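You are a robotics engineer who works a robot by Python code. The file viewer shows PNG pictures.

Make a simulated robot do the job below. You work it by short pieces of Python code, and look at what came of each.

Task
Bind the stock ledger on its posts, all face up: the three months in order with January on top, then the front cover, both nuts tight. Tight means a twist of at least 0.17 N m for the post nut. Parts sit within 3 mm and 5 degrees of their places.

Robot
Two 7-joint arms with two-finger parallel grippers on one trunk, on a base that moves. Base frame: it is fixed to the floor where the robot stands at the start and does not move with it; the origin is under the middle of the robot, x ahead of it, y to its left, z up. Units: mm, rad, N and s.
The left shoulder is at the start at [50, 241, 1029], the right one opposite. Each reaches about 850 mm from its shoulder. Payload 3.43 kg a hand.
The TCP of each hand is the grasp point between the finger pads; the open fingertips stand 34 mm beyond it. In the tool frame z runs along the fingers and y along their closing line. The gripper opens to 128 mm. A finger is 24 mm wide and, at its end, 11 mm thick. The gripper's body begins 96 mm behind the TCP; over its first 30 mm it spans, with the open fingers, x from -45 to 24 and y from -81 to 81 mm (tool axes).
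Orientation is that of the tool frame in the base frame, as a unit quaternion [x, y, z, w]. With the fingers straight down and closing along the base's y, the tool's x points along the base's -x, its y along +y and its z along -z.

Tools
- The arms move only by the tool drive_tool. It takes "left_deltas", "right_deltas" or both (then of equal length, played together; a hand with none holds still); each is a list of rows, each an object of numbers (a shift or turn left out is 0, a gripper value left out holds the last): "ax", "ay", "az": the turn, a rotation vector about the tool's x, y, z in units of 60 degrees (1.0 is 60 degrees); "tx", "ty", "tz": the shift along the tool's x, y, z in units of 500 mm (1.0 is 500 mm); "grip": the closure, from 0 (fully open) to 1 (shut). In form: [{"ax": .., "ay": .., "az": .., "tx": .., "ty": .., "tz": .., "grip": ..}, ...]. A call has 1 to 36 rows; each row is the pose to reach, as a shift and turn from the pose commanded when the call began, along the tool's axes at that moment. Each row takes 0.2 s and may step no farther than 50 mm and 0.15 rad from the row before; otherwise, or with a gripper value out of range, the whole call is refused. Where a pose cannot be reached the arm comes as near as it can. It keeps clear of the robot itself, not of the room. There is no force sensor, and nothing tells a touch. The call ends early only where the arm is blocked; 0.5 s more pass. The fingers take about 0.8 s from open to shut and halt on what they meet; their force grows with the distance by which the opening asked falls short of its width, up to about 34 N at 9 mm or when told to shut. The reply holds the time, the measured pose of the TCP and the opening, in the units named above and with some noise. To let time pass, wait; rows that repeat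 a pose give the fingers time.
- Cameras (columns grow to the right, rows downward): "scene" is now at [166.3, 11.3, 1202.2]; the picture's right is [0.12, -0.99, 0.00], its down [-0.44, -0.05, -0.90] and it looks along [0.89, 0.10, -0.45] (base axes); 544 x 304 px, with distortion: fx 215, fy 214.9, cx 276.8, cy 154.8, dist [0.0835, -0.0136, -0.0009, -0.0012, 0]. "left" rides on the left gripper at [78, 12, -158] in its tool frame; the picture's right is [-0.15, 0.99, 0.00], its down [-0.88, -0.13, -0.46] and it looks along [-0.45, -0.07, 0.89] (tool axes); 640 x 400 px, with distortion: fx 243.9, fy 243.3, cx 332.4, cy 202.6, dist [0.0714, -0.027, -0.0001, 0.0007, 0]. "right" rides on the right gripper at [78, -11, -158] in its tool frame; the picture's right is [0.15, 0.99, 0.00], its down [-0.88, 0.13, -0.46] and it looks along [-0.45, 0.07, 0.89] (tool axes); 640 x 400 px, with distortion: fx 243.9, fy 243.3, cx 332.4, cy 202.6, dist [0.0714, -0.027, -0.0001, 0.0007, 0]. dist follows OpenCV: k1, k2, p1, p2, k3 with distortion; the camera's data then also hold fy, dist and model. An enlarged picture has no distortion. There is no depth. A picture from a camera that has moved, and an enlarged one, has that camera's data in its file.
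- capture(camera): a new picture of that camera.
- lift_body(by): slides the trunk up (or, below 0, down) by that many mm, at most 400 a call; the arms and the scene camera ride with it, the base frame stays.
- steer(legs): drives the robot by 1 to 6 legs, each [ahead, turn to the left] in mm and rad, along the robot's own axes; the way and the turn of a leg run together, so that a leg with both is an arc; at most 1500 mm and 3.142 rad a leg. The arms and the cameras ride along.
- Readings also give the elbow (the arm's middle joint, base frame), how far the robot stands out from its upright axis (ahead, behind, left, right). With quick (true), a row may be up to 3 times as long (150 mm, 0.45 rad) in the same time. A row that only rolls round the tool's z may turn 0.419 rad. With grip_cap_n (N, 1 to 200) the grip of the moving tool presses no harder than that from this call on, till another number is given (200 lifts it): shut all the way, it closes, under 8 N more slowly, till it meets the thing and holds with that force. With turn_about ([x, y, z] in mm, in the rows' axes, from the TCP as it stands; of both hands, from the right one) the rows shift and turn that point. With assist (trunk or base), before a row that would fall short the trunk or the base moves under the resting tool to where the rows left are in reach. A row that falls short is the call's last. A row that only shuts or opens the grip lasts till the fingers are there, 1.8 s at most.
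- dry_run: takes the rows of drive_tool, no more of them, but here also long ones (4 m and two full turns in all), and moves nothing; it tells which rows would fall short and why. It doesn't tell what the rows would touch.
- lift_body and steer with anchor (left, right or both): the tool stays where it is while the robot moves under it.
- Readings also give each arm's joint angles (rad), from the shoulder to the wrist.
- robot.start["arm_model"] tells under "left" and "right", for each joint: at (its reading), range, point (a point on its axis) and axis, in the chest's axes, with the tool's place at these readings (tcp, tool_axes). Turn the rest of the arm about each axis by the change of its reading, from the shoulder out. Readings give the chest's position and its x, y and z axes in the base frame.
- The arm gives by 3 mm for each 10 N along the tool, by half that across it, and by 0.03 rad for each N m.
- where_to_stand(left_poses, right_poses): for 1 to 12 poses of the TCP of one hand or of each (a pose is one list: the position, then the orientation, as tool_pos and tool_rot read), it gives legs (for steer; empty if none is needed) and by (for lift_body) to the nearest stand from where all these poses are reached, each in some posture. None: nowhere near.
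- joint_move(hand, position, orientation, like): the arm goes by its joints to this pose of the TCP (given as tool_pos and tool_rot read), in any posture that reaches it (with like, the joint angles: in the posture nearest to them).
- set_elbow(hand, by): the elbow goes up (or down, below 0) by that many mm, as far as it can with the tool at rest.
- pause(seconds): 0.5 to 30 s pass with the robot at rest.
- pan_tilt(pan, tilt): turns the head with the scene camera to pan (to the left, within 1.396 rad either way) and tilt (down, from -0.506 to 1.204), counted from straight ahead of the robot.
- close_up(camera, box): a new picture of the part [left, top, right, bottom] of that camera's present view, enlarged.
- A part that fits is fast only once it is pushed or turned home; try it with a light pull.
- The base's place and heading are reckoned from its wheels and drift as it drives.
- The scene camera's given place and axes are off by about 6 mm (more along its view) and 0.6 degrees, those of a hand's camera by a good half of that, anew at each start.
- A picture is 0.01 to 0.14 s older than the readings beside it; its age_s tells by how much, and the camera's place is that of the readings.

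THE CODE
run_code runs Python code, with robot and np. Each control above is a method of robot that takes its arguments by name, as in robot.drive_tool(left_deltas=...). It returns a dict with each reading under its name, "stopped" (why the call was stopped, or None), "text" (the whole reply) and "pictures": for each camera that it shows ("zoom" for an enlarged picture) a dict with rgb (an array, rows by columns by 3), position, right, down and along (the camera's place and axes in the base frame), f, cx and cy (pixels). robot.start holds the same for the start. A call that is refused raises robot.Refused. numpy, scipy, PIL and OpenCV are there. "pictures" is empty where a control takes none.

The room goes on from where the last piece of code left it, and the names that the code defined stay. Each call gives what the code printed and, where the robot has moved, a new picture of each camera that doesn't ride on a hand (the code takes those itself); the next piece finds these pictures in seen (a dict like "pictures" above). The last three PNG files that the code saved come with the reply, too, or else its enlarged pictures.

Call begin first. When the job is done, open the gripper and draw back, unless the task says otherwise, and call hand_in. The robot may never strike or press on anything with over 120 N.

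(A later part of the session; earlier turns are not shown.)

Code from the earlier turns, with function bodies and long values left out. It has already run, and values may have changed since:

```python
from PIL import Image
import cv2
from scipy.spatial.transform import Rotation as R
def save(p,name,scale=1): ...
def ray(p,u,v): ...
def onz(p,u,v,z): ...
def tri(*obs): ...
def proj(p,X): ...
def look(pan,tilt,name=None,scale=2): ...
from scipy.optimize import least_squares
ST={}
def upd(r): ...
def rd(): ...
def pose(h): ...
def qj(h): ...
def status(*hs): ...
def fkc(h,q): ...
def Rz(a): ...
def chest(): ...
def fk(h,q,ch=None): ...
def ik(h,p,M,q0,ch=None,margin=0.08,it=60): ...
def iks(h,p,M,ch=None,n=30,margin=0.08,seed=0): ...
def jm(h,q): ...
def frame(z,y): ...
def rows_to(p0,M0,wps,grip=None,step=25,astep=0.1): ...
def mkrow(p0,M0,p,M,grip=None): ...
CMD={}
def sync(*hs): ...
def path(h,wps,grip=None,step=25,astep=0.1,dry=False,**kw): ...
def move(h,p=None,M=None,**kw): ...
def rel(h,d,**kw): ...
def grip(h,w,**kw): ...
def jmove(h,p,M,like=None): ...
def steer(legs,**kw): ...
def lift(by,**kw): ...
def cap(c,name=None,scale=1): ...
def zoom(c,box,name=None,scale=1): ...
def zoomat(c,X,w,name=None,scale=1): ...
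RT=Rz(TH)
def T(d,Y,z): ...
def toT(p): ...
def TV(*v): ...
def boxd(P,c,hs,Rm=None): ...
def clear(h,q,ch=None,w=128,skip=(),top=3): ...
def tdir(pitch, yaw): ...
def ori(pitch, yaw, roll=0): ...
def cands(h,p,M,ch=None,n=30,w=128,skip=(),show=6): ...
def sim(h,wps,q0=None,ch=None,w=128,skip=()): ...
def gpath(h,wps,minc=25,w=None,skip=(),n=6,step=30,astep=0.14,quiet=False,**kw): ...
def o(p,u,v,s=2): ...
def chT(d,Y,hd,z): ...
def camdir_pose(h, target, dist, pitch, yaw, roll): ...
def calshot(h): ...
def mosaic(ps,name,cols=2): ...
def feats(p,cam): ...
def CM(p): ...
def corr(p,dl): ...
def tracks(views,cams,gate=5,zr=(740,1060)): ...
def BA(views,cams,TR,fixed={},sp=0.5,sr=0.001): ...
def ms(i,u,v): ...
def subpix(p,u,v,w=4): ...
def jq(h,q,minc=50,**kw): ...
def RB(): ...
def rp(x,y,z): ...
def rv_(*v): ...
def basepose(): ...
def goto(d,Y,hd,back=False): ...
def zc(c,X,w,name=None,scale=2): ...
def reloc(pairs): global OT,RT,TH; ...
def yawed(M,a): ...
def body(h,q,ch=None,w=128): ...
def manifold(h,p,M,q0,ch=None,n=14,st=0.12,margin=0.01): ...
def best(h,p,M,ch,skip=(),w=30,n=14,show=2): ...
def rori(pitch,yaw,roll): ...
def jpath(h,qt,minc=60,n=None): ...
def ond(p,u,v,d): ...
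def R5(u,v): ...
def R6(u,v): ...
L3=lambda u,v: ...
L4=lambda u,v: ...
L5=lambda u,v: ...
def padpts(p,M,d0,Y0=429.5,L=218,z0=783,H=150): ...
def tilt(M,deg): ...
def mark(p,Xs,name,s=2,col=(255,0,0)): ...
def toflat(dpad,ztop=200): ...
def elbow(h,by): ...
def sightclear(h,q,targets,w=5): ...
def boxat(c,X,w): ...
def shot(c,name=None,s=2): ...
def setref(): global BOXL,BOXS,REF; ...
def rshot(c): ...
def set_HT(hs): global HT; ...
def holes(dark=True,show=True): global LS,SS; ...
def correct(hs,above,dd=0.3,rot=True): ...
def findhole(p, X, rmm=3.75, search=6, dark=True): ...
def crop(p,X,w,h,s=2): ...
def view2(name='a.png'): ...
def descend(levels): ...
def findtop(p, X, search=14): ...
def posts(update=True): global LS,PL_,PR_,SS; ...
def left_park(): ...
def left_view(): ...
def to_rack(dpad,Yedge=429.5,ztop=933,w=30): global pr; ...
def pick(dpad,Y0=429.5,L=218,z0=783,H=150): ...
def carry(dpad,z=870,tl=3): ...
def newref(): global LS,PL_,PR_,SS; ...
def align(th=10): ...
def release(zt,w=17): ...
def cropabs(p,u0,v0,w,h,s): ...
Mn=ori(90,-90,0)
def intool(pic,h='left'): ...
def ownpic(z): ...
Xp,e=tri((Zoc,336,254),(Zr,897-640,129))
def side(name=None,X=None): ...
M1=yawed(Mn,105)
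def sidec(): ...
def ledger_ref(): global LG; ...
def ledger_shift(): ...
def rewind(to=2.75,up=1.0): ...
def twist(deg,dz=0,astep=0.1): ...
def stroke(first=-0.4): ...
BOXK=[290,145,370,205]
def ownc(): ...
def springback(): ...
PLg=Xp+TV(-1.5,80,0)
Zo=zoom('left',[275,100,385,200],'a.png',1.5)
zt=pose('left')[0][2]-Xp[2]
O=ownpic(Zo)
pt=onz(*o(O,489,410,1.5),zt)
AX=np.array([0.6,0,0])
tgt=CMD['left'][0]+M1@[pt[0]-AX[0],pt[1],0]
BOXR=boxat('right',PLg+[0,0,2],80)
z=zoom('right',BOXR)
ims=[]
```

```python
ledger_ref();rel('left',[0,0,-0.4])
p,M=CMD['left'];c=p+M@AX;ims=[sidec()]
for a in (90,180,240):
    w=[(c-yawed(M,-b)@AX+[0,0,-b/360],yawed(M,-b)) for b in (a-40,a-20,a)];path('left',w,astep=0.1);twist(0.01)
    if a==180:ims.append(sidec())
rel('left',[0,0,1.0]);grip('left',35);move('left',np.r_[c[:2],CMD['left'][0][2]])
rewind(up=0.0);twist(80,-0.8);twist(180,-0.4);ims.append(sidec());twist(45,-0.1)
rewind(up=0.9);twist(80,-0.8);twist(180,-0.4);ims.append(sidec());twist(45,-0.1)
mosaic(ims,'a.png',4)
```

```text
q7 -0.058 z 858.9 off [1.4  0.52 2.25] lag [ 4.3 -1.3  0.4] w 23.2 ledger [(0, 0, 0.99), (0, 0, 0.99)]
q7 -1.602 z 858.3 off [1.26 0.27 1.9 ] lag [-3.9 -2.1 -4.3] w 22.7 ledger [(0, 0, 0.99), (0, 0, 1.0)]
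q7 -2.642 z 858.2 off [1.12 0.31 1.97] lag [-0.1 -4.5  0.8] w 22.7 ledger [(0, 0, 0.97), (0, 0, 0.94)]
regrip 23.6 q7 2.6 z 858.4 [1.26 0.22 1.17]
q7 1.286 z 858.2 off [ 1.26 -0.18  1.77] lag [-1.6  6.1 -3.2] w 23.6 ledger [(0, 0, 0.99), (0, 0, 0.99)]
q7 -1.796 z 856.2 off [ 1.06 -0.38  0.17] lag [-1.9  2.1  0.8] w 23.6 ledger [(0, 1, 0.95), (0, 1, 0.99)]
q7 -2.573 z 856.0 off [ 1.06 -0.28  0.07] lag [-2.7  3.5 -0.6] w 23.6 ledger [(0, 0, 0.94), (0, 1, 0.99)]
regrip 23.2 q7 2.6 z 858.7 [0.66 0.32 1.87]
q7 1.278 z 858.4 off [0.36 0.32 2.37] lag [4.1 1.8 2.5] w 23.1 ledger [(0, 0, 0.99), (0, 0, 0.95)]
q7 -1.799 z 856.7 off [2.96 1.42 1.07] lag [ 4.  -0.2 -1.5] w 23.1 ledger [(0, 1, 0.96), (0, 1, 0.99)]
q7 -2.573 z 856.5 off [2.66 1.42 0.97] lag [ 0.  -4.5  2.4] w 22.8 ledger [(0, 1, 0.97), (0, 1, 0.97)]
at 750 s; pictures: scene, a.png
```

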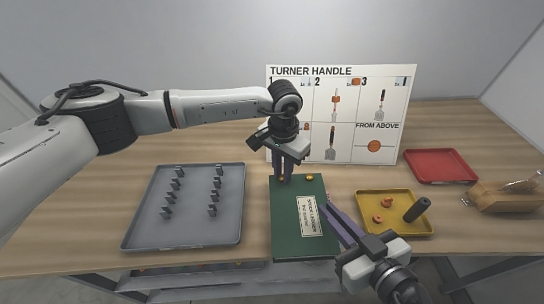

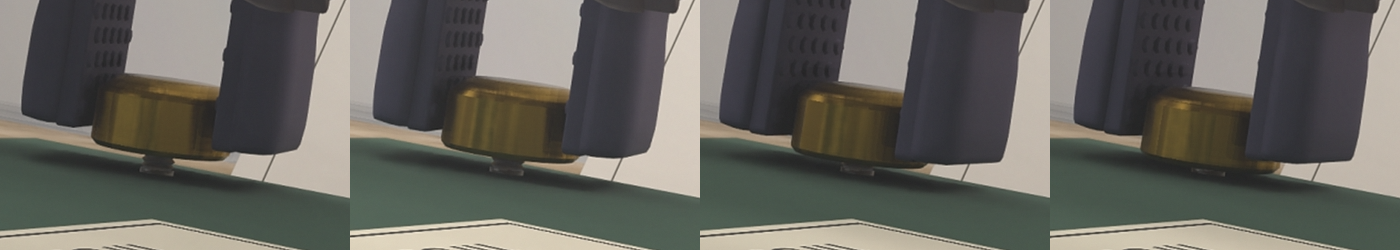

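```python
rewind(up=0.7);twist(80,-0.6);twist(180,-0.4);twist(45,-0.1)
stroke()
```

```text
regrip 24.0 q7 2.62 z 856.7 [-0.14 -0.58  0.47]
q7 1.288 z 856.4 off [-0.54 -0.08  0.77] lag [ 0.1  2.  -2.7] w 24.0 ledger [(0, 0, 0.98), (0, 0, 0.99)]
q7 -1.792 z 856.9 off [1.26 0.82 1.67] lag [ 1.8 -4.1  3.3] w 24.0 ledger [(0, 0, 0.98), (0, 0, 0.98)]
q7 -2.566 z 856.8 off [1.06 0.62 1.67] lag [ 0.  -4.5 -4. ] w 24.0 ledger [(0, 0, 0.97), (0, 0, 0.99)]
regrip 22.9 q7 2.6 z 856.3 [0.66 0.82 0.47]
q7 1.943 z 856.2 off [0.76 0.62 0.77] lag [1.9 0.6 3.5] w 22.9 ledger [(0, 0, 1.0), (0, 0, 1.0)]
q7 1.278 z 856.1 off [0.76 0.42 0.77] lag [ 0. -0. -3.] w 22.9 ledger [(0, 0, 1.0), (0, 0, 1.0)]
q7 0.52 z 856.0 off [0.56 0.32 0.77] lag [ 2.7  0.9 -3.1] w 22.9 ledger [(0, 0, 0.99), (0, 0, 1.0)]
q7 -0.25 z 855.9 off [0.36 0.32 0.77] lag [1.5 1.3 1.7] w 22.9 ledger [(0, 0, 1.0), (0, 0, 1.0)]
q7 -1.021 z 855.8 off [ 1.56 -0.68  0.77] lag [-0.  -0.   0.3] w 22.9 ledger [(0, 0, 1.0), (0, 0, 1.0)]
q7 -1.803 z 855.8 off [ 1.56 -0.48  0.87] lag [ 2.1  1.9 -1. ] w 22.9 ledger [(0, 1, 0.98), (0, 1, 0.94)]
q7 -2.576 z 855.7 off [ 1.66 -0.48  0.87] lag [ 1.8  3.6 -7.5] w 22.9 ledger [(0, 1, 0.98), (0, 1, 0.97)]
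at 800 s; pictures: scene, a.png
```

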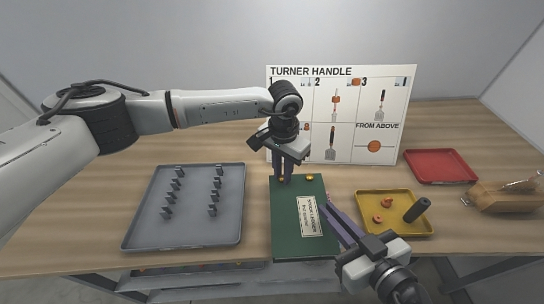

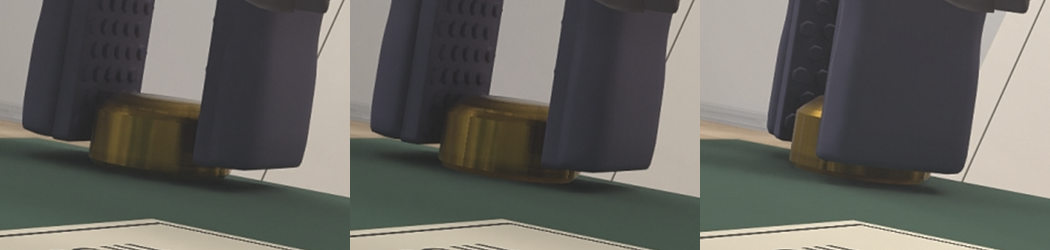

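```python
def knurl():
    z=ownpic(zoom('left',BOXK));g=z['rgb'].astype(np.float32);g=g[...,0]-g[...,2]*0.5
    an=np.radians(np.linspace(-50,50,201));rs=np.linspace(9,16,57)
    P=np.array([[r*np.cos(a),r*np.sin(a),29.] for r in rs for a in an]);uv=proj(z,P).astype(np.float32).reshape(len(rs),len(an),2)
    return cv2.remap(g,uv[...,0],uv[...,1],cv2.INTER_LINEAR)
def phase(U):
    D=np.gradient(cv2.GaussianBlur(U,(0,0),1),axis=0);D=D-cv2.GaussianBlur(D,(0,0),sigmaX=18,sigmaY=0.01);return D
def slip(U0,U1):
    a,b=phase(U0),phase(U1);m=cv2.matchTemplate(b,a[8:-8,16:-16],cv2.TM_CCOEFF_NORMED);j,i=np.unravel_index(m.argmax(),m.shape);return (i-16)*0.5,round(float(m.max()),2)
def tighten(nmax=24,st=5):
    U=knurl();tot=0;Us=[U];ns=0
    for k in range(nmax):
        p,M=CMD['left'];path('left',[(p,yawed(M,-st))],astep=0.05)
        lag=R.from_matrix(CMD['left'][1].T@pose('left')[1]).as_rotvec()[2]*1e3;U1=knurl();s,qq=slip(U,U1);U=U1;Us.append(U);ls=ledger_shift();mv=max(abs(x) for l in ls for x in l[:2])
        print((k+1)*st,'lag',round(lag,1),'slip deg',s,qq,'w',ST['left_grip_width'],'ledger',mv,end=' | ')
        ns=ns+1 if abs(s)>=st*0.7 else 0
        if ns>=3 or mv>=4 or lag<-22:break
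    A=np.vstack(Us[-8:]);A=(255*(A-A.min())/(A.max()-A.min())).astype(np.uint8);Image.fromarray(cv2.resize(A,None,fx=2,fy=1)).save('a.png')
rewind(to=1.4,up=0.0);ledger_ref();tighten()
```

```text
regrip 23.6 q7 1.33 z 855.8 [0.06 0.82 0.97]
5 lag -2.2 slip deg -4.5 0.96 w 23.4 ledger 0 | 10 lag -5.0 slip deg -4.5 0.94 w 23.0 ledger 0 | 15 lag -5.5 slip deg -2.0 0.93 w 23.0 ledger 0 | 20 lag -9.2 slip deg 0.0 0.96 w 23.0 ledger 0 | 25 lag -10.5 slip deg 0.0 0.96 w 23.0 ledger 0 | 30 lag -8.5 slip deg 0.0 0.99 w 23.0 ledger 0 | 35 lag -7.2 slip deg 0.0 0.99 w 23.0 ledger 0 | 40 lag -11.6 slip deg 0.0 0.99 w 23.0 ledger 0 | 45 lag -9.3 slip deg 0.0 0.99 w 23.0 ledger 0 | 50 lag -8.8 slip deg -0.5 0.96 w 23.0 ledger 0 | 55 lag -7.5 slip deg 0.0 0.98 w 23.0 ledger 0 | 60 lag -7.0 slip deg 0.0 0.97 w 23.0 ledger 0 | 65 lag -10.5 slip deg -0.5 0.98 w 23.0 ledger 0 | 70 lag -9.0 slip deg 0.0 0.98 w 23.0 ledger 0 | 75 lag -13.5 slip deg 0.0 0.97 w 23.0 ledger 0 | 80 lag -8.5 slip deg -0.5 0.93 w 23.0 ledger 0 | 85 lag -13.7 slip deg -0.5 0.94 w 23.0 ledger 0 | 90 lag -13.3 slip deg -1.0 0.97 w 22.9 ledger 0 | 95 lag -14.2 slip deg 0.0 0.98 w 22.9 ledger 0 | 100 lag -13.4 slip deg 0.0 0.98 w 22.9 ledger 0 | 105 lag -12.3 slip deg 0.0 0.94 w 22.9 ledger 0 | 110 lag -14.7 slip deg -0.5 0.94 w 22.9 ledger 0 | 115 lag -14.8 slip deg 0.0 0.98 w 22.9 ledger 0 | 120 lag -14.2 slip deg 0.0 0.98 w 22.9 ledger 0 |
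at 825 s; pictures: scene, a.png
```

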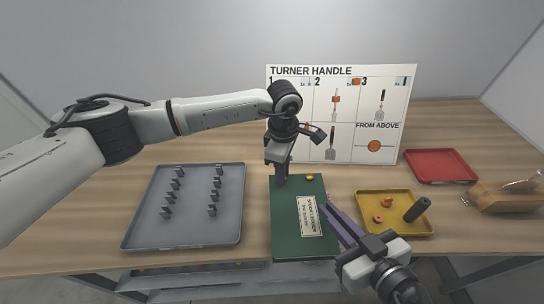

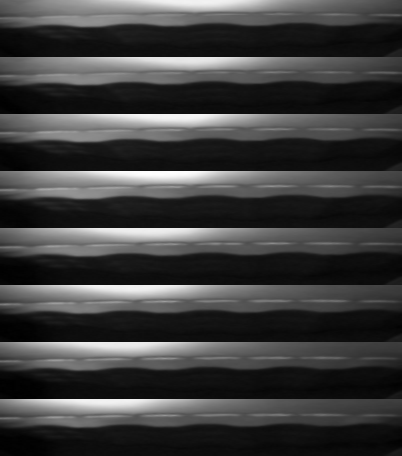

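```python
springback()
pL=CMD['left'][0].copy()
gpath('left',[(pL+[0,0,35],CMD['left'][1])],minc=-20,step=15,quiet=True)
pR=np.r_[(Xp+TV(-0.3,0.3,0))[:2],pL[2]]
gpath('left',[(pR+[0,0,30],yawed(Mn,60)),(pR+[0,0,25],M1)],minc=-20,step=20,quiet=True);rd()
Zn=zoom('left',[275,110,385,205],'b.png',1.5);print(toT(pose('left')[0]))
```

```text
spring-back mrad [-0.8 -2.7  9.9] -> N m 0.33 dq [0.0, 0.0, -0.002, 0.0, 0.0, 0.0, -0.011] picture turn mrad -9.876295
[185.44 201.16 881.4 ]
at 833 s; pictures: scene, b.png
```

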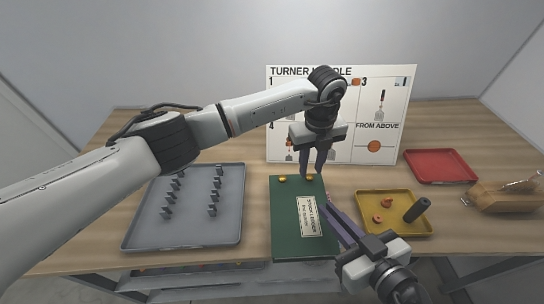

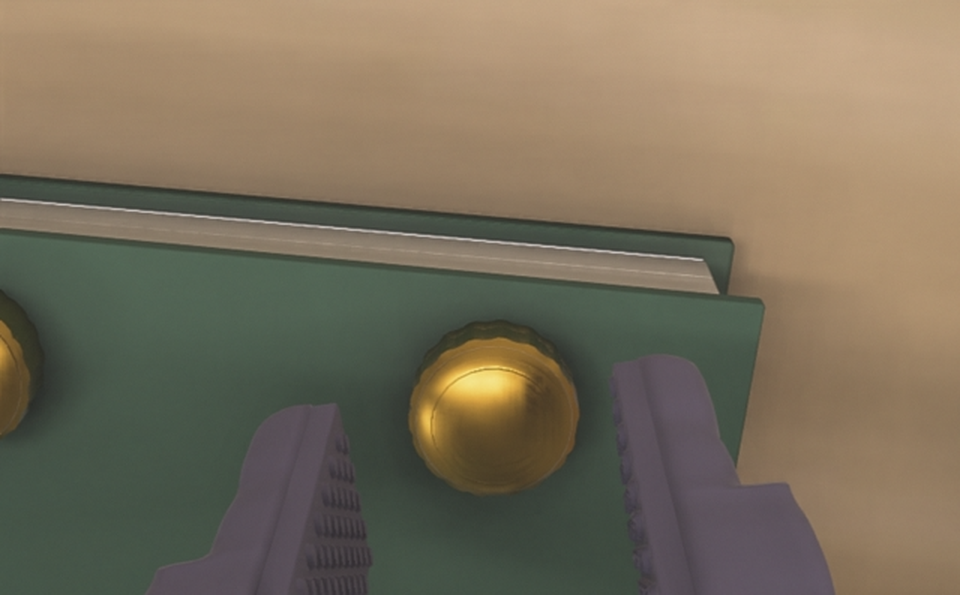

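```python
zt=pose('left')[0][2]-829;nt=onz(*o(ownpic(Zn),494,425,1.5),zt);print(nt)
p2=CMD['left'][0]+M1@[nt[0],nt[1],0];p2[2]=pL[2]+0.3
path('left',[(p2+[0,0,14],M1),(p2,M1)],step=5);grip('left',28);print(grip('left',0),pose('left')[0]-CMD['left'][0]);ledger_ref()
tighten(nmax=7);print();springback()
```

```text
[-1.57  0.59 52.4 ]
22.9 [ 0.53 -1.07  1.07]
5 lag -9.3 slip deg 0.0 0.99 w 22.9 ledger 0 | 10 lag -6.6 slip deg 0.0 0.97 w 22.9 ledger 2 | 15 lag -7.7 slip deg 0.0 0.98 w 22.9 ledger 2 | 20 lag -10.3 slip deg 0.0 0.98 w 22.9 ledger 2 | 25 lag -16.7 slip deg 0.0 0.98 w 22.9 ledger 2 | 30 lag -14.2 slip deg 0.0 0.98 w 22.9 ledger 2 | 35 lag -8.8 slip deg 0.0 0.99 w 22.9 ledger 1 | 
spring-back mrad [-2.4 -1.4  8.3] -> N m 0.28 dq [0.002, 0.0, -0.002, 0.0, 0.001, 0.002, -0.008] picture turn mrad -10.725528
at 844 s; pictures: scene, a.png
```

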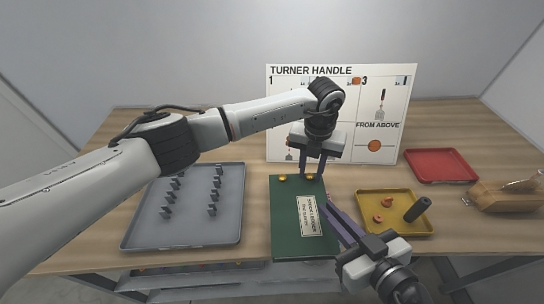

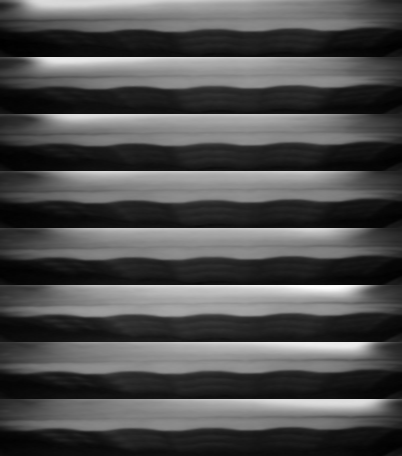

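```python
pR=CMD['left'][0].copy()
gpath('left',[(pR+[0,0,35],CMD['left'][1])],minc=-20,step=15,quiet=True)
gpath('left',[(pL+[0,0,30],M1),(pL+[0,0,25],M1)],minc=-20,step=20,quiet=True);rd()
Zn=zoom('left',[275,110,385,205],'b.png',1)
path('left',[(pL+[0,0,14],M1),(pL+[0,0,0.3],M1)],step=5);grip('left',28);print(grip('left',0),pose('left')[0]-CMD['left'][0]);ledger_ref()
tighten(nmax=3);print();springback()
```

```text
23.6 [ 1.56 -1.08  0.87]
5 lag -7.3 slip deg -4.5 0.95 w 23.6 ledger 0 | 10 lag 1.4 slip deg -5.0 0.85 w 23.2 ledger 0 | 15 lag -3.7 slip deg -5.0 0.92 w 22.9 ledger 0 | 
spring-back mrad [0. 0. 0.] -> N m 0.0 dq [0.0, 0.0, 0.0, 0.001, -0.002, 0.0, 0.0] picture turn mrad -0.16798575
at 856 s; pictures: scene, b.png, a.png
```

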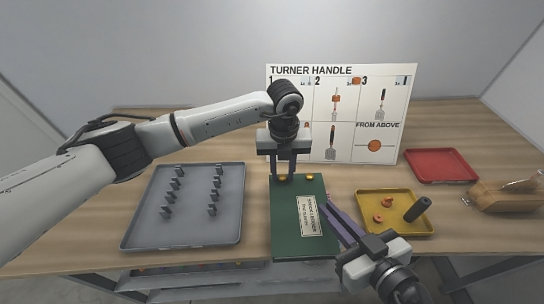

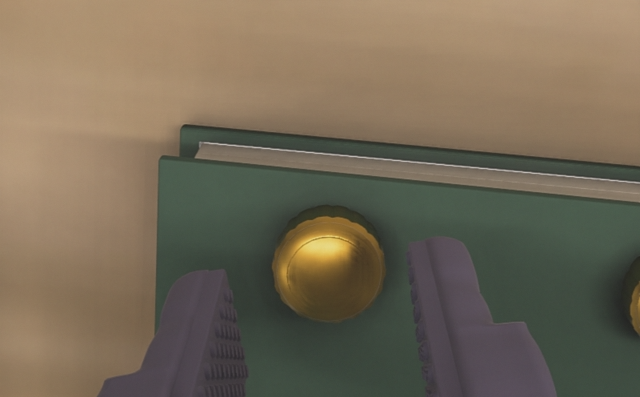

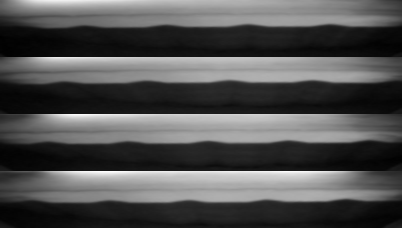

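```python
grip('left',28);print(grip('left',0));tighten(nmax=3);print();springback()
```

```text
22.8
5 lag -8.4 slip deg -3.5 0.93 w 23.1 ledger 0 | 10 lag -12.4 slip deg -0.5 0.95 w 23.1 ledger 0 | 15 lag -12.2 slip deg -0.5 0.97 w 23.1 ledger 0 | 
spring-back mrad [10.2 -0.3  8.3] -> N m 0.28 dq [0.004, -0.005, -0.006, -0.005, -0.002, 0.005, -0.009] picture turn mrad -8.6488
at 862 s; pictures: scene, a.png
```

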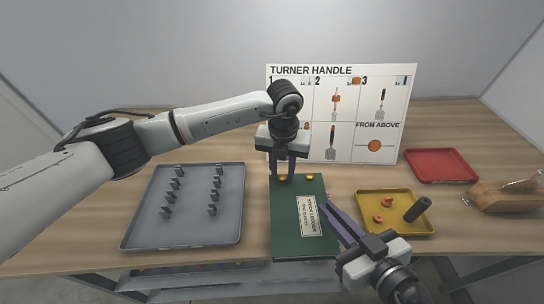

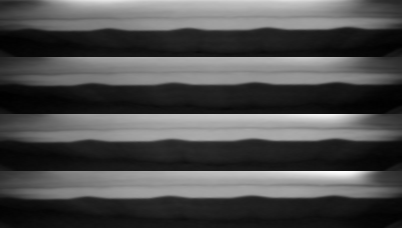

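```python
def nutcentre():
    z=ownpic(zoom('left',[280,140,380,215]));im=z['rgb'].astype(np.float32);m=((im[...,0]-im[...,2]>35)&(im[...,0]>im[...,1]*1.1)).astype(np.uint8)
    m=cv2.morphologyEx(m,cv2.MORPH_OPEN,np.ones((5,5)));u,v=proj(z,[0,0,29.])[0]
    cs=[c for c in cv2.findContours(m,cv2.RETR_EXTERNAL,cv2.CHAIN_APPROX_NONE)[0] if cv2.pointPolygonTest(cv2.convexHull(c),(float(u),float(v)),False)>0]
    c=cv2.convexHull(cs[0])[:,0];zt=pose('left')[0][2]-827.5
    P=np.array([onz(z,a,b,zt)[:2] for a,b in c]);r=least_squares(lambda x:np.linalg.norm(P-x[:2],axis=1)-x[2],[0,0,12],loss='soft_l1',f_scale=0.2).x
    mark(z,[[r[0]+r[2]*np.cos(a),r[1]+r[2]*np.sin(a),zt] for a in np.linspace(0,6.28,13)],'b.png',1);return r
r=nutcentre();print(r)
if abs(r[2]-12)<1 and np.hypot(*r[:2])<3: rel('left',CMD['left'][1]@[r[0],r[1],0]);print(nutcentre())
for k in range(2):
    grip('left',28);print(grip('left',0));tighten(nmax=6);print();springback()
```

```text
[ 0.92  0.68 12.17]
[ 0.49 -0.48 12.2 ]
23.2
5 lag -19.0 slip deg 0.0 0.99 w 23.2 ledger 0 | 10 lag -12.5 slip deg -3.0 0.97 w 23.6 ledger 0 | 15 lag -13.1 slip deg -5.0 0.84 w 23.7 ledger 0 | 20 lag -6.1 slip deg -5.0 0.91 w 23.9 ledger 0 | 25 lag -7.4 slip deg -5.0 0.92 w 23.9 ledger 0 | 
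spring-back mrad [-1.8  0.9  2.7] -> N m 0.09 dq [0.002, -0.002, 0.0, -0.001, 0.0, 0.002, 0.0] picture turn mrad -2.0863278
23.6
5 lag -7.9 slip deg -5.0 0.95 w 23.6 ledger 0 | 10 lag -1.2 slip deg -5.5 0.95 w 23.3 ledger 0 | 15 lag -6.8 slip deg -4.0 0.86 w 23.2 ledger 0 | 
spring-back mrad [-1.1 -1.7  7.2] -> N m 0.24 dq [0.0, 0.001, -0.002, 0.001, 0.0, 0.0, -0.009] picture turn mrad -9.657971
at 877 s; pictures: scene, b.png, a.png
```

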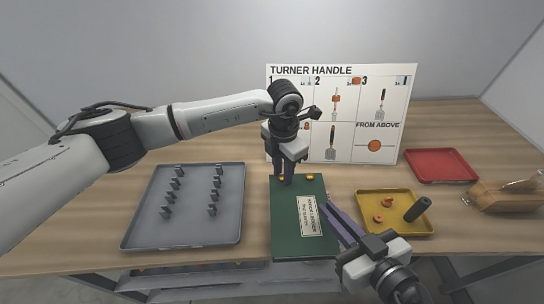

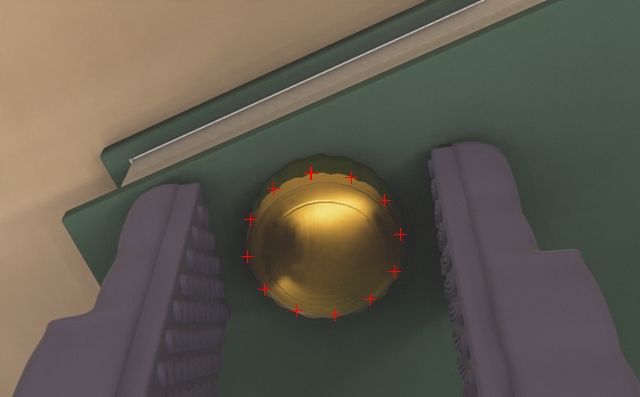

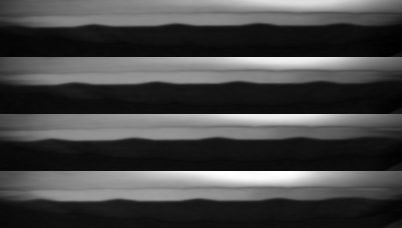

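```python
pL=CMD['left'][0].copy()
gpath('left',[(pL+[0,0,35],CMD['left'][1])],minc=-20,step=15,quiet=True)
M2=yawed(M1,20)
gpath('left',[(pR+[0,0,30],M2),(pR+[0,0,14],M2),(pR,M2)],minc=-40,step=12,quiet=True);rd()
r=nutcentre();print(r)
if abs(r[2]-12)<1 and np.hypot(*r[:2])<3: rel('left',CMD['left'][1]@[r[0]*.7,r[1]*.7,0])
grip('left',28);print(grip('left',0));ledger_ref()
def tighten2(nmax=30,st=5):
    U=knurl();acc=0;turned=0
    for k in range(nmax):
        p,M=CMD['left'];path('left',[(p,yawed(M,-st))],astep=0.05)
        lag=R.from_matrix(CMD['left'][1].T@pose('left')[1]).as_rotvec()[2]*1e3;U1=knurl();s,qq=slip(U,U1);U=U1;mv=max(abs(x) for l in ledger_shift() for x in l[:2]);acc+=s;turned+=st+s
        print((k+1)*st,round(lag,1),s,ST['left_grip_width'],mv,end=' | ')
        if acc<-40 or mv>=5 or lag<-24:break
    print('\nnut turned',turned)
tighten2();grip('left',35);nutcentre();
```

```text
[ 0.99  0.41 12.2 ]
23.8
5 -7.8 -4.0 23.7 0 | 10 -2.3 -5.0 23.5 0 | 15 -6.9 -5.0 23.1 0 | 20 -16.1 -3.5 23.1 0 | 25 -13.3 -0.5 23.1 0 | 30 -12.6 -0.5 23.1 0 | 35 -17.6 -1.0 23.3 0 | 40 -16.3 0.0 23.3 0 | 45 -10.5 -5.0 23.6 0 | 50 -14.2 -5.5 23.6 0 | 55 -6.9 -5.5 23.8 0 | 60 -6.2 -5.0 23.6 0 | 
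nut turned 19.5
at 895 s; pictures: scene, b.png
```

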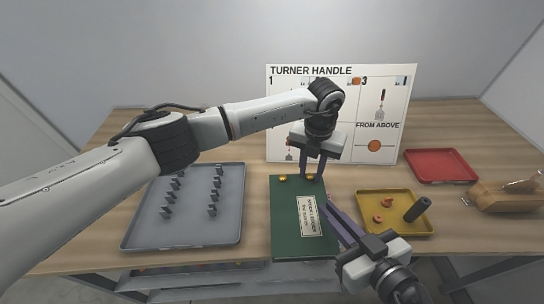

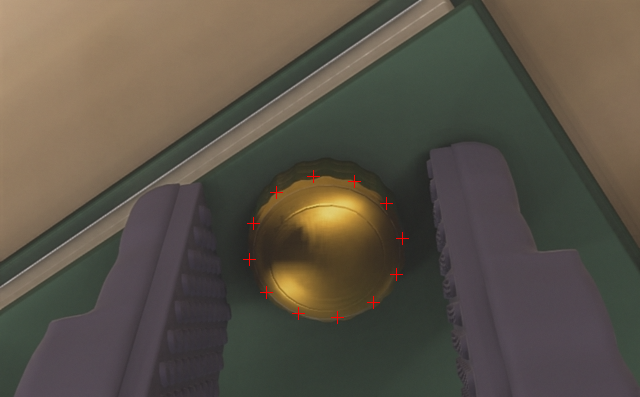

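```python
gpath('left',[(CMD['left'][0]+[0,0,45],CMD['left'][1])],minc=-40,step=15,quiet=True)
gpath('left',[(T(170,270,960),yawed(Mn,20)),camdir_pose('left',T(100,243,818),370,80,-90,0)],minc=15,quiet=True);grip('left',128);rd()
ZT_=zc('left',T(88,243,818),290,'a.png',1.5)
a=zc('right',T(185,243,822),130);b=zc('right',T(-28,243,800),330)
mosaic([np.ascontiguousarray(x['rgb'][::-1,::-1]) for x in(a,b)],'b.png')
```

```text
at 901 s; pictures: scene, a.png, b.png
```

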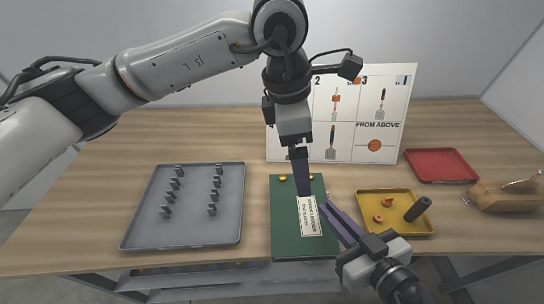

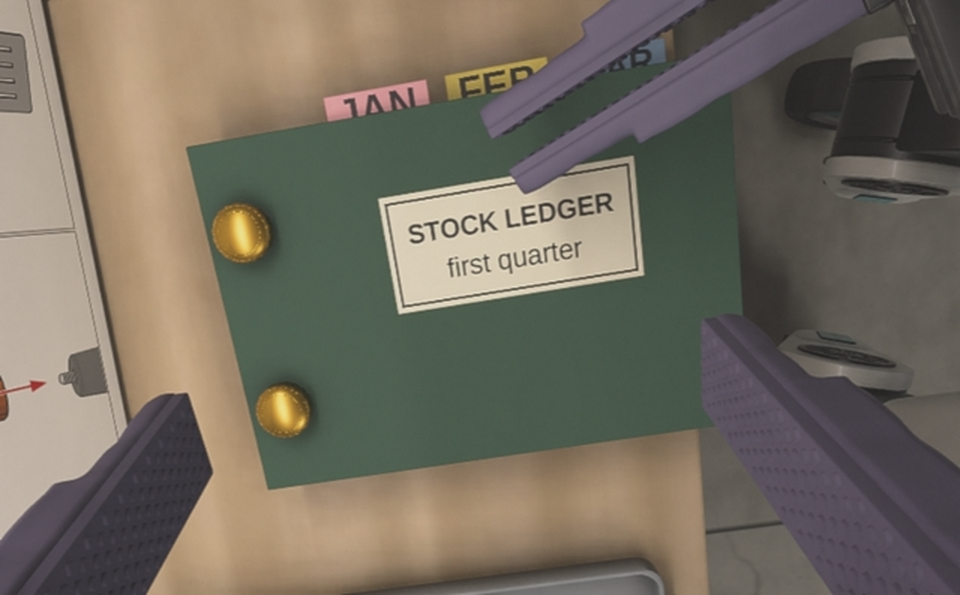

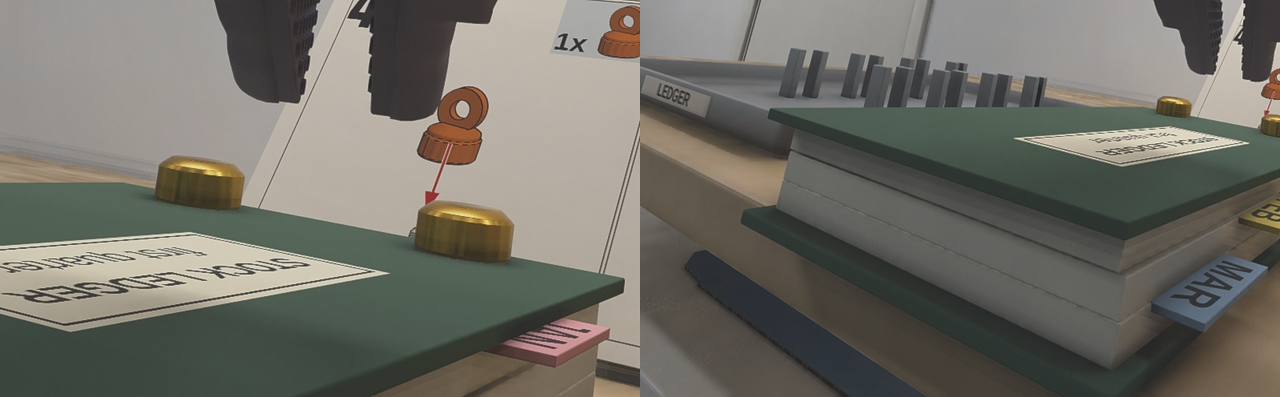

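```python
fe=toT(onz(*o(ZT_,740,260,1.5),818));te=toT(onz(*o(ZT_,698,460,1.5),780));print(fe,te,toT(onz(*o(ZT_,187,147,1.5),818)),toT(onz(*o(ZT_,269,489,1.5),818)))
gpath('left',[(T(150,420,1080),ori(70,-60,0))],minc=15,quiet=True)
Mp=ori(4,22,90)
ok=gpath('right',[(T(0,160,940),ori(10,25,140)),(T(-50,200,900),Mp)],minc=12);grip('right',0)
tip0=T(fe[0]-20,238,800.5)
ok=ok and gpath('right',[(tip0-Mp[:,2]*34+[0,0,60],Mp),(tip0-Mp[:,2]*34,Mp)],minc=3,step=15)
zoom('right',[220,60,440,260],'a.png',1);
```

```text
[-27.16 243.77 818.  ] [-12.98 346.78 780.  ] [203.09 162.17 818.  ] [201.51 319.28 818.  ]
right at [-50.19 199.09 900.2 ] q [-0.63  0.51 -0.49  2.25 -2.73 -0.05  1.24] [(53, 'ledger', 'finger'), (103, 'table', 'finger'), (147, 'ytray', 'finger')]
!! off by [ 22.9  -31.25  67.23] 0.007 clock: 909.1
left_tool_pos: [743.6, 300.5, 1078.1]
left_tool_rot: [0.801, -0.573, 0.141, 0.103]
left_grip_width: 128.2
left_joint angles: [1.309, 0.979, -0.909, 2.039, -1.587, 1.689, 0.234]
left_elbow: [683.0, 642.7, 1166.2]
right_tool_pos: [505.9, 122.2, 900.1]
right_tool_rot: [0.563, -0.467, 0.432
at 909 s; pictures: scene, a.png
```

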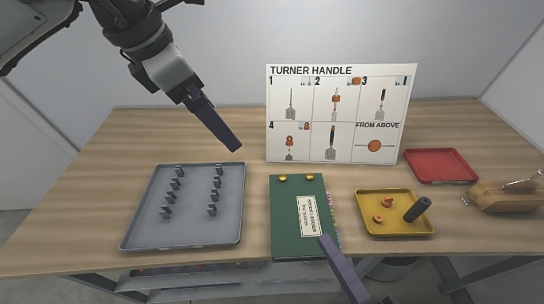

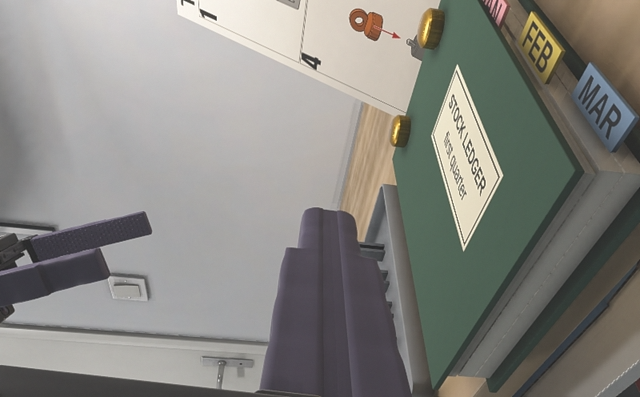

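```python
status('right')
Mp=ori(6,35,90)
w=[(T(-50,200,900),ori(14,35,90))];path('right',w,dry=True)
gpath('right',w,minc=10,astep=0.06);elbow('right',-30);status('right')
w=[(tip0-Mp[:,2]*34+[0,0,60],Mp),(tip0-Mp[:,2]*34,Mp)];path('right',w,dry=True);sim('right',w,w=0)
```

```text
right [505.9 122.2 900.1] z [0.979, 0.191, -0.07] y [-0.07, -0.007, -0.998] w 0.1 q [-0.63  0.52 -0.49  2.25 -2.73 -0.05  1.24] elb [-10.5, 19.7, 969.2]
base [248.6, 314.5, -0.475] chest [249.7, 314.4, 1204.0] out [515.0, 280.0, 562.0, 455.0]
every row is in reach
right at [-50.69 201.13 901.4 ] q [-0.46  0.73 -0.5   2.34 -2.48  0.24  1.2 ] [(53, 'ledger', 'finger'), (103, 'table', 'finger'), (152, 'ytray', 'finger')]
q [-0.61  0.41 -0.26  2.34 -2.05  0.54  0.61] off [0.14 1.64 0.8 ]
right [506.4 124.8 900.8] z [0.886, 0.391, -0.248] y [-0.227, -0.1, -0.969] w 0.1 q [-0.61  0.41 -0.26  2.34 -2.05  0.54  0.61] elb [-3.6, 41.1, 956.0]
base [248.6, 314.5, -0.475] chest [249.6, 315.3, 1204.1] out [515.0, 280.0, 562.0, 422.0]
every row is in reach
sim (10, 'ledger', 'finger') jm 0.26 err 0 q [-0.65  0.29 -0.28  1.9  -1.11  0.56 -0.53]
at 912 s; pictures: scene
```

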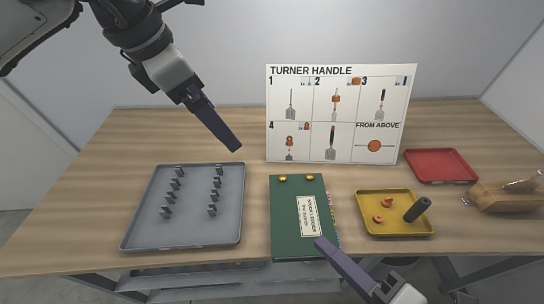

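```python
tip0=T(fe[0]-20,252,799.5)
gpath('right',[(tip0-Mp[:,2]*34+[0,0,60],Mp),(tip0-Mp[:,2]*34,Mp)],minc=3,step=12,astep=0.07)
rel('right',TV(10,0,0),step=4)
zoom('right',[260,110,400,230],'a.png',1);print(toT(pose('right')[0]+pose('right')[1][:,2]*34))
```

```text
right at [-76.17 232.65 805.  ] q [-0.66  0.25 -0.29  1.92 -1.17  0.55 -0.52] [(11, 'ledger', 'finger'), (29, 'table', 'finger'), (149, 'rack', 'finger')]
[-36.65 253.82 799.41]
at 916 s; pictures: scene, a.png
```

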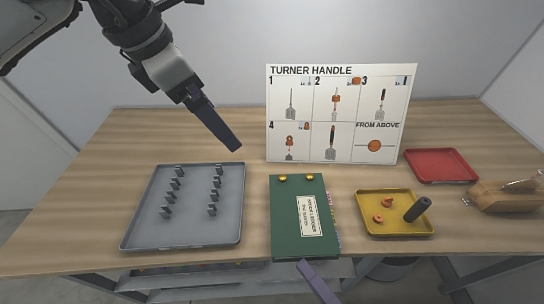

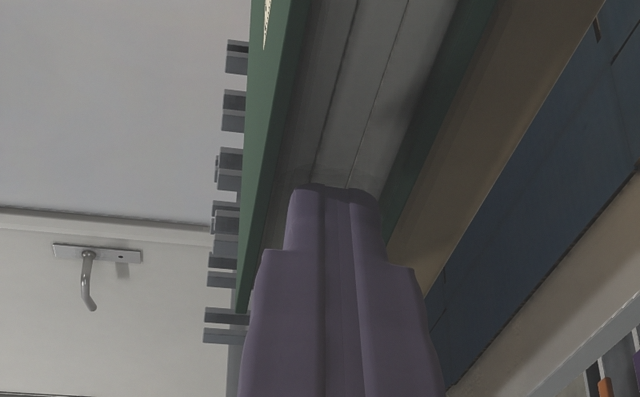

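```python
for k in range(3):
    rel('right',TV(11,0,0),step=2.5);e=pose('right')[0]-CMD['right'][0];print(RT.T@e)
    if np.linalg.norm(e)>5:break
rel('right',TV(-45,-10,0),step=10)
gpath('right',[(T(-70,200,900),ori(14,35,90))],minc=3,step=15)
Zf=zc('scene',T(110,243,810),170,'a.png',1.8)
```

```text
[-2.13  1.62  1.25]
[-0.5   1.63  1.15]
[-2.6   2.44  0.45]
right at [-70.57 201.75 901.3 ] q [-0.67  0.52 -0.28  2.37 -2.02  0.42  0.6 ] [(52, 'ledger', 'finger'), (103, 'table', 'finger'), (159, 'ytray', 'finger')]
at 923 s; pictures: scene, a.png
```

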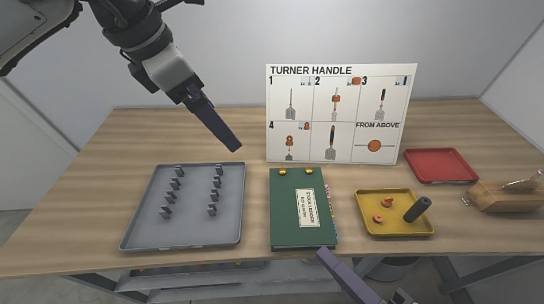

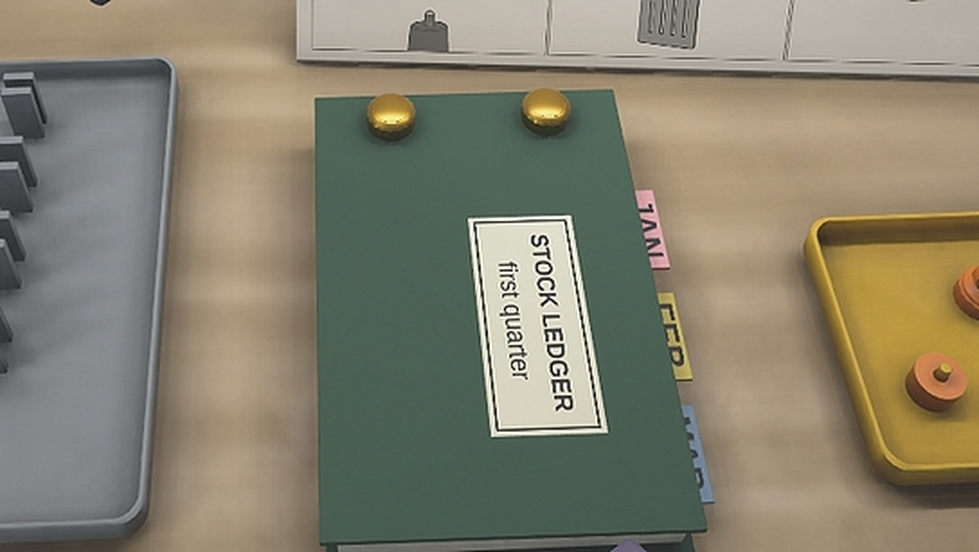

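```python
rd();Zk=zc('right',T(0,166,800),110);mosaic([np.ascontiguousarray(np.rot90(Zk['rgb'],-1))],'a.png',1)
Zk2=zc('scene',T(0,243,800),90,'b.png',1.5)
gpath('right',[(T(-60,170,960),ori(14,35,90))],minc=10,quiet=True);grip('right',128)
gpath('left',[(T(130,600,1120),ori(60,-30,0))],minc=30,quiet=True)
steer([[-180,0]]);look(0.05,0.6,'c.png',2);status()
```

```text
!! off by [-0.92  5.98 -8.1 ] 0.004 clock: 924.7
left_tool_pos: [743.6, 300.4, 1078.1]
left_tool_rot: [0.801, -0.573, 0.141, 0.103]
left_grip_width: 128.2
left_joint angles: [1.307, 0.981, -0.909, 2.039, -1.588, 1.689, 0.234]
left_elbow: [680.0, 642.9, 1169.1]
right_tool_pos: [489.8, 101.6, 951.9]
right_tool_rot: [0.662, -0.429, 0.334
left [ 602.1  563.  1122.6] z [0.38, -0.324, -0.866] y [-0.652, -0.759, -0.002] w 128.2 q [ 1.2   1.77 -0.76  2.26 -1.39  1.36  0.33] elb [354.1, 877.4, 1236.3]
right [335.4 182.2 952.8] z [0.885, 0.396, -0.246] y [-0.224, -0.101, -0.969] w 127.5 q [-0.65  0.53 -0.13  2.51 -2.06  0.57  0.81] elb [-179.2, 86.7, 982.5]
base [91.7, 395.0, -0.479] chest [91.8, 394.2, 1203.6] out [419.0, 280.0, 614.0, 462.0]
at 932 s; pictures: scene, a.png, b.png, c.png
```

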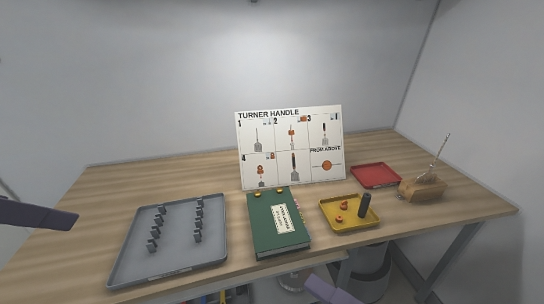

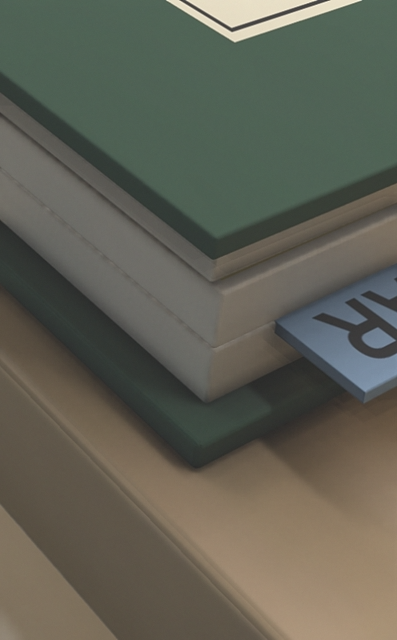

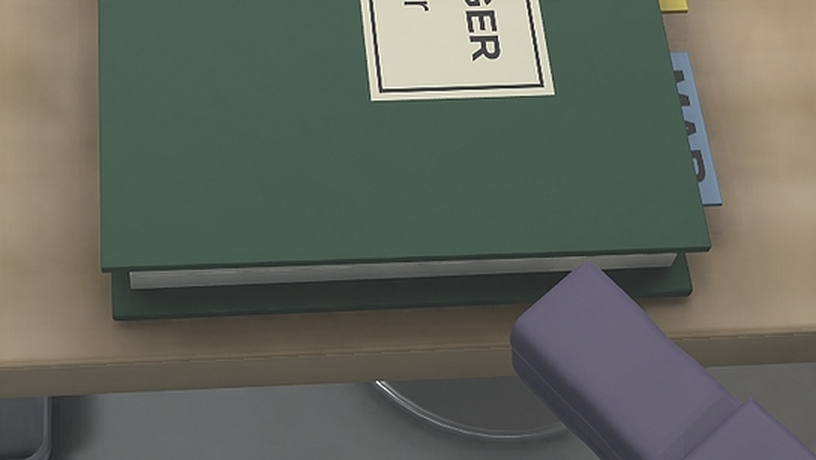

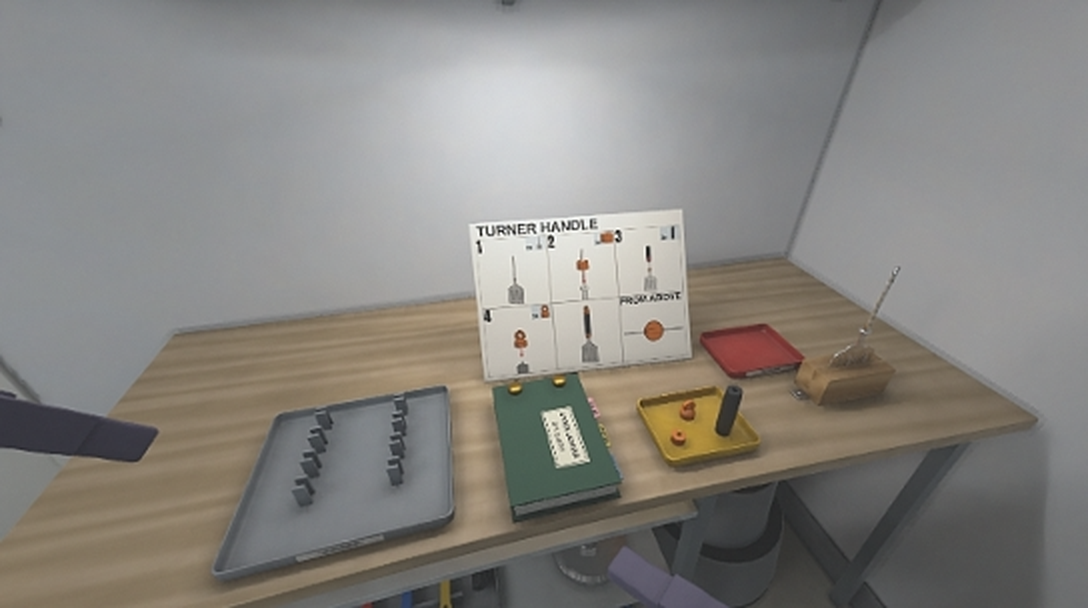

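Request:
hand_in()

```text
Handed in.
```

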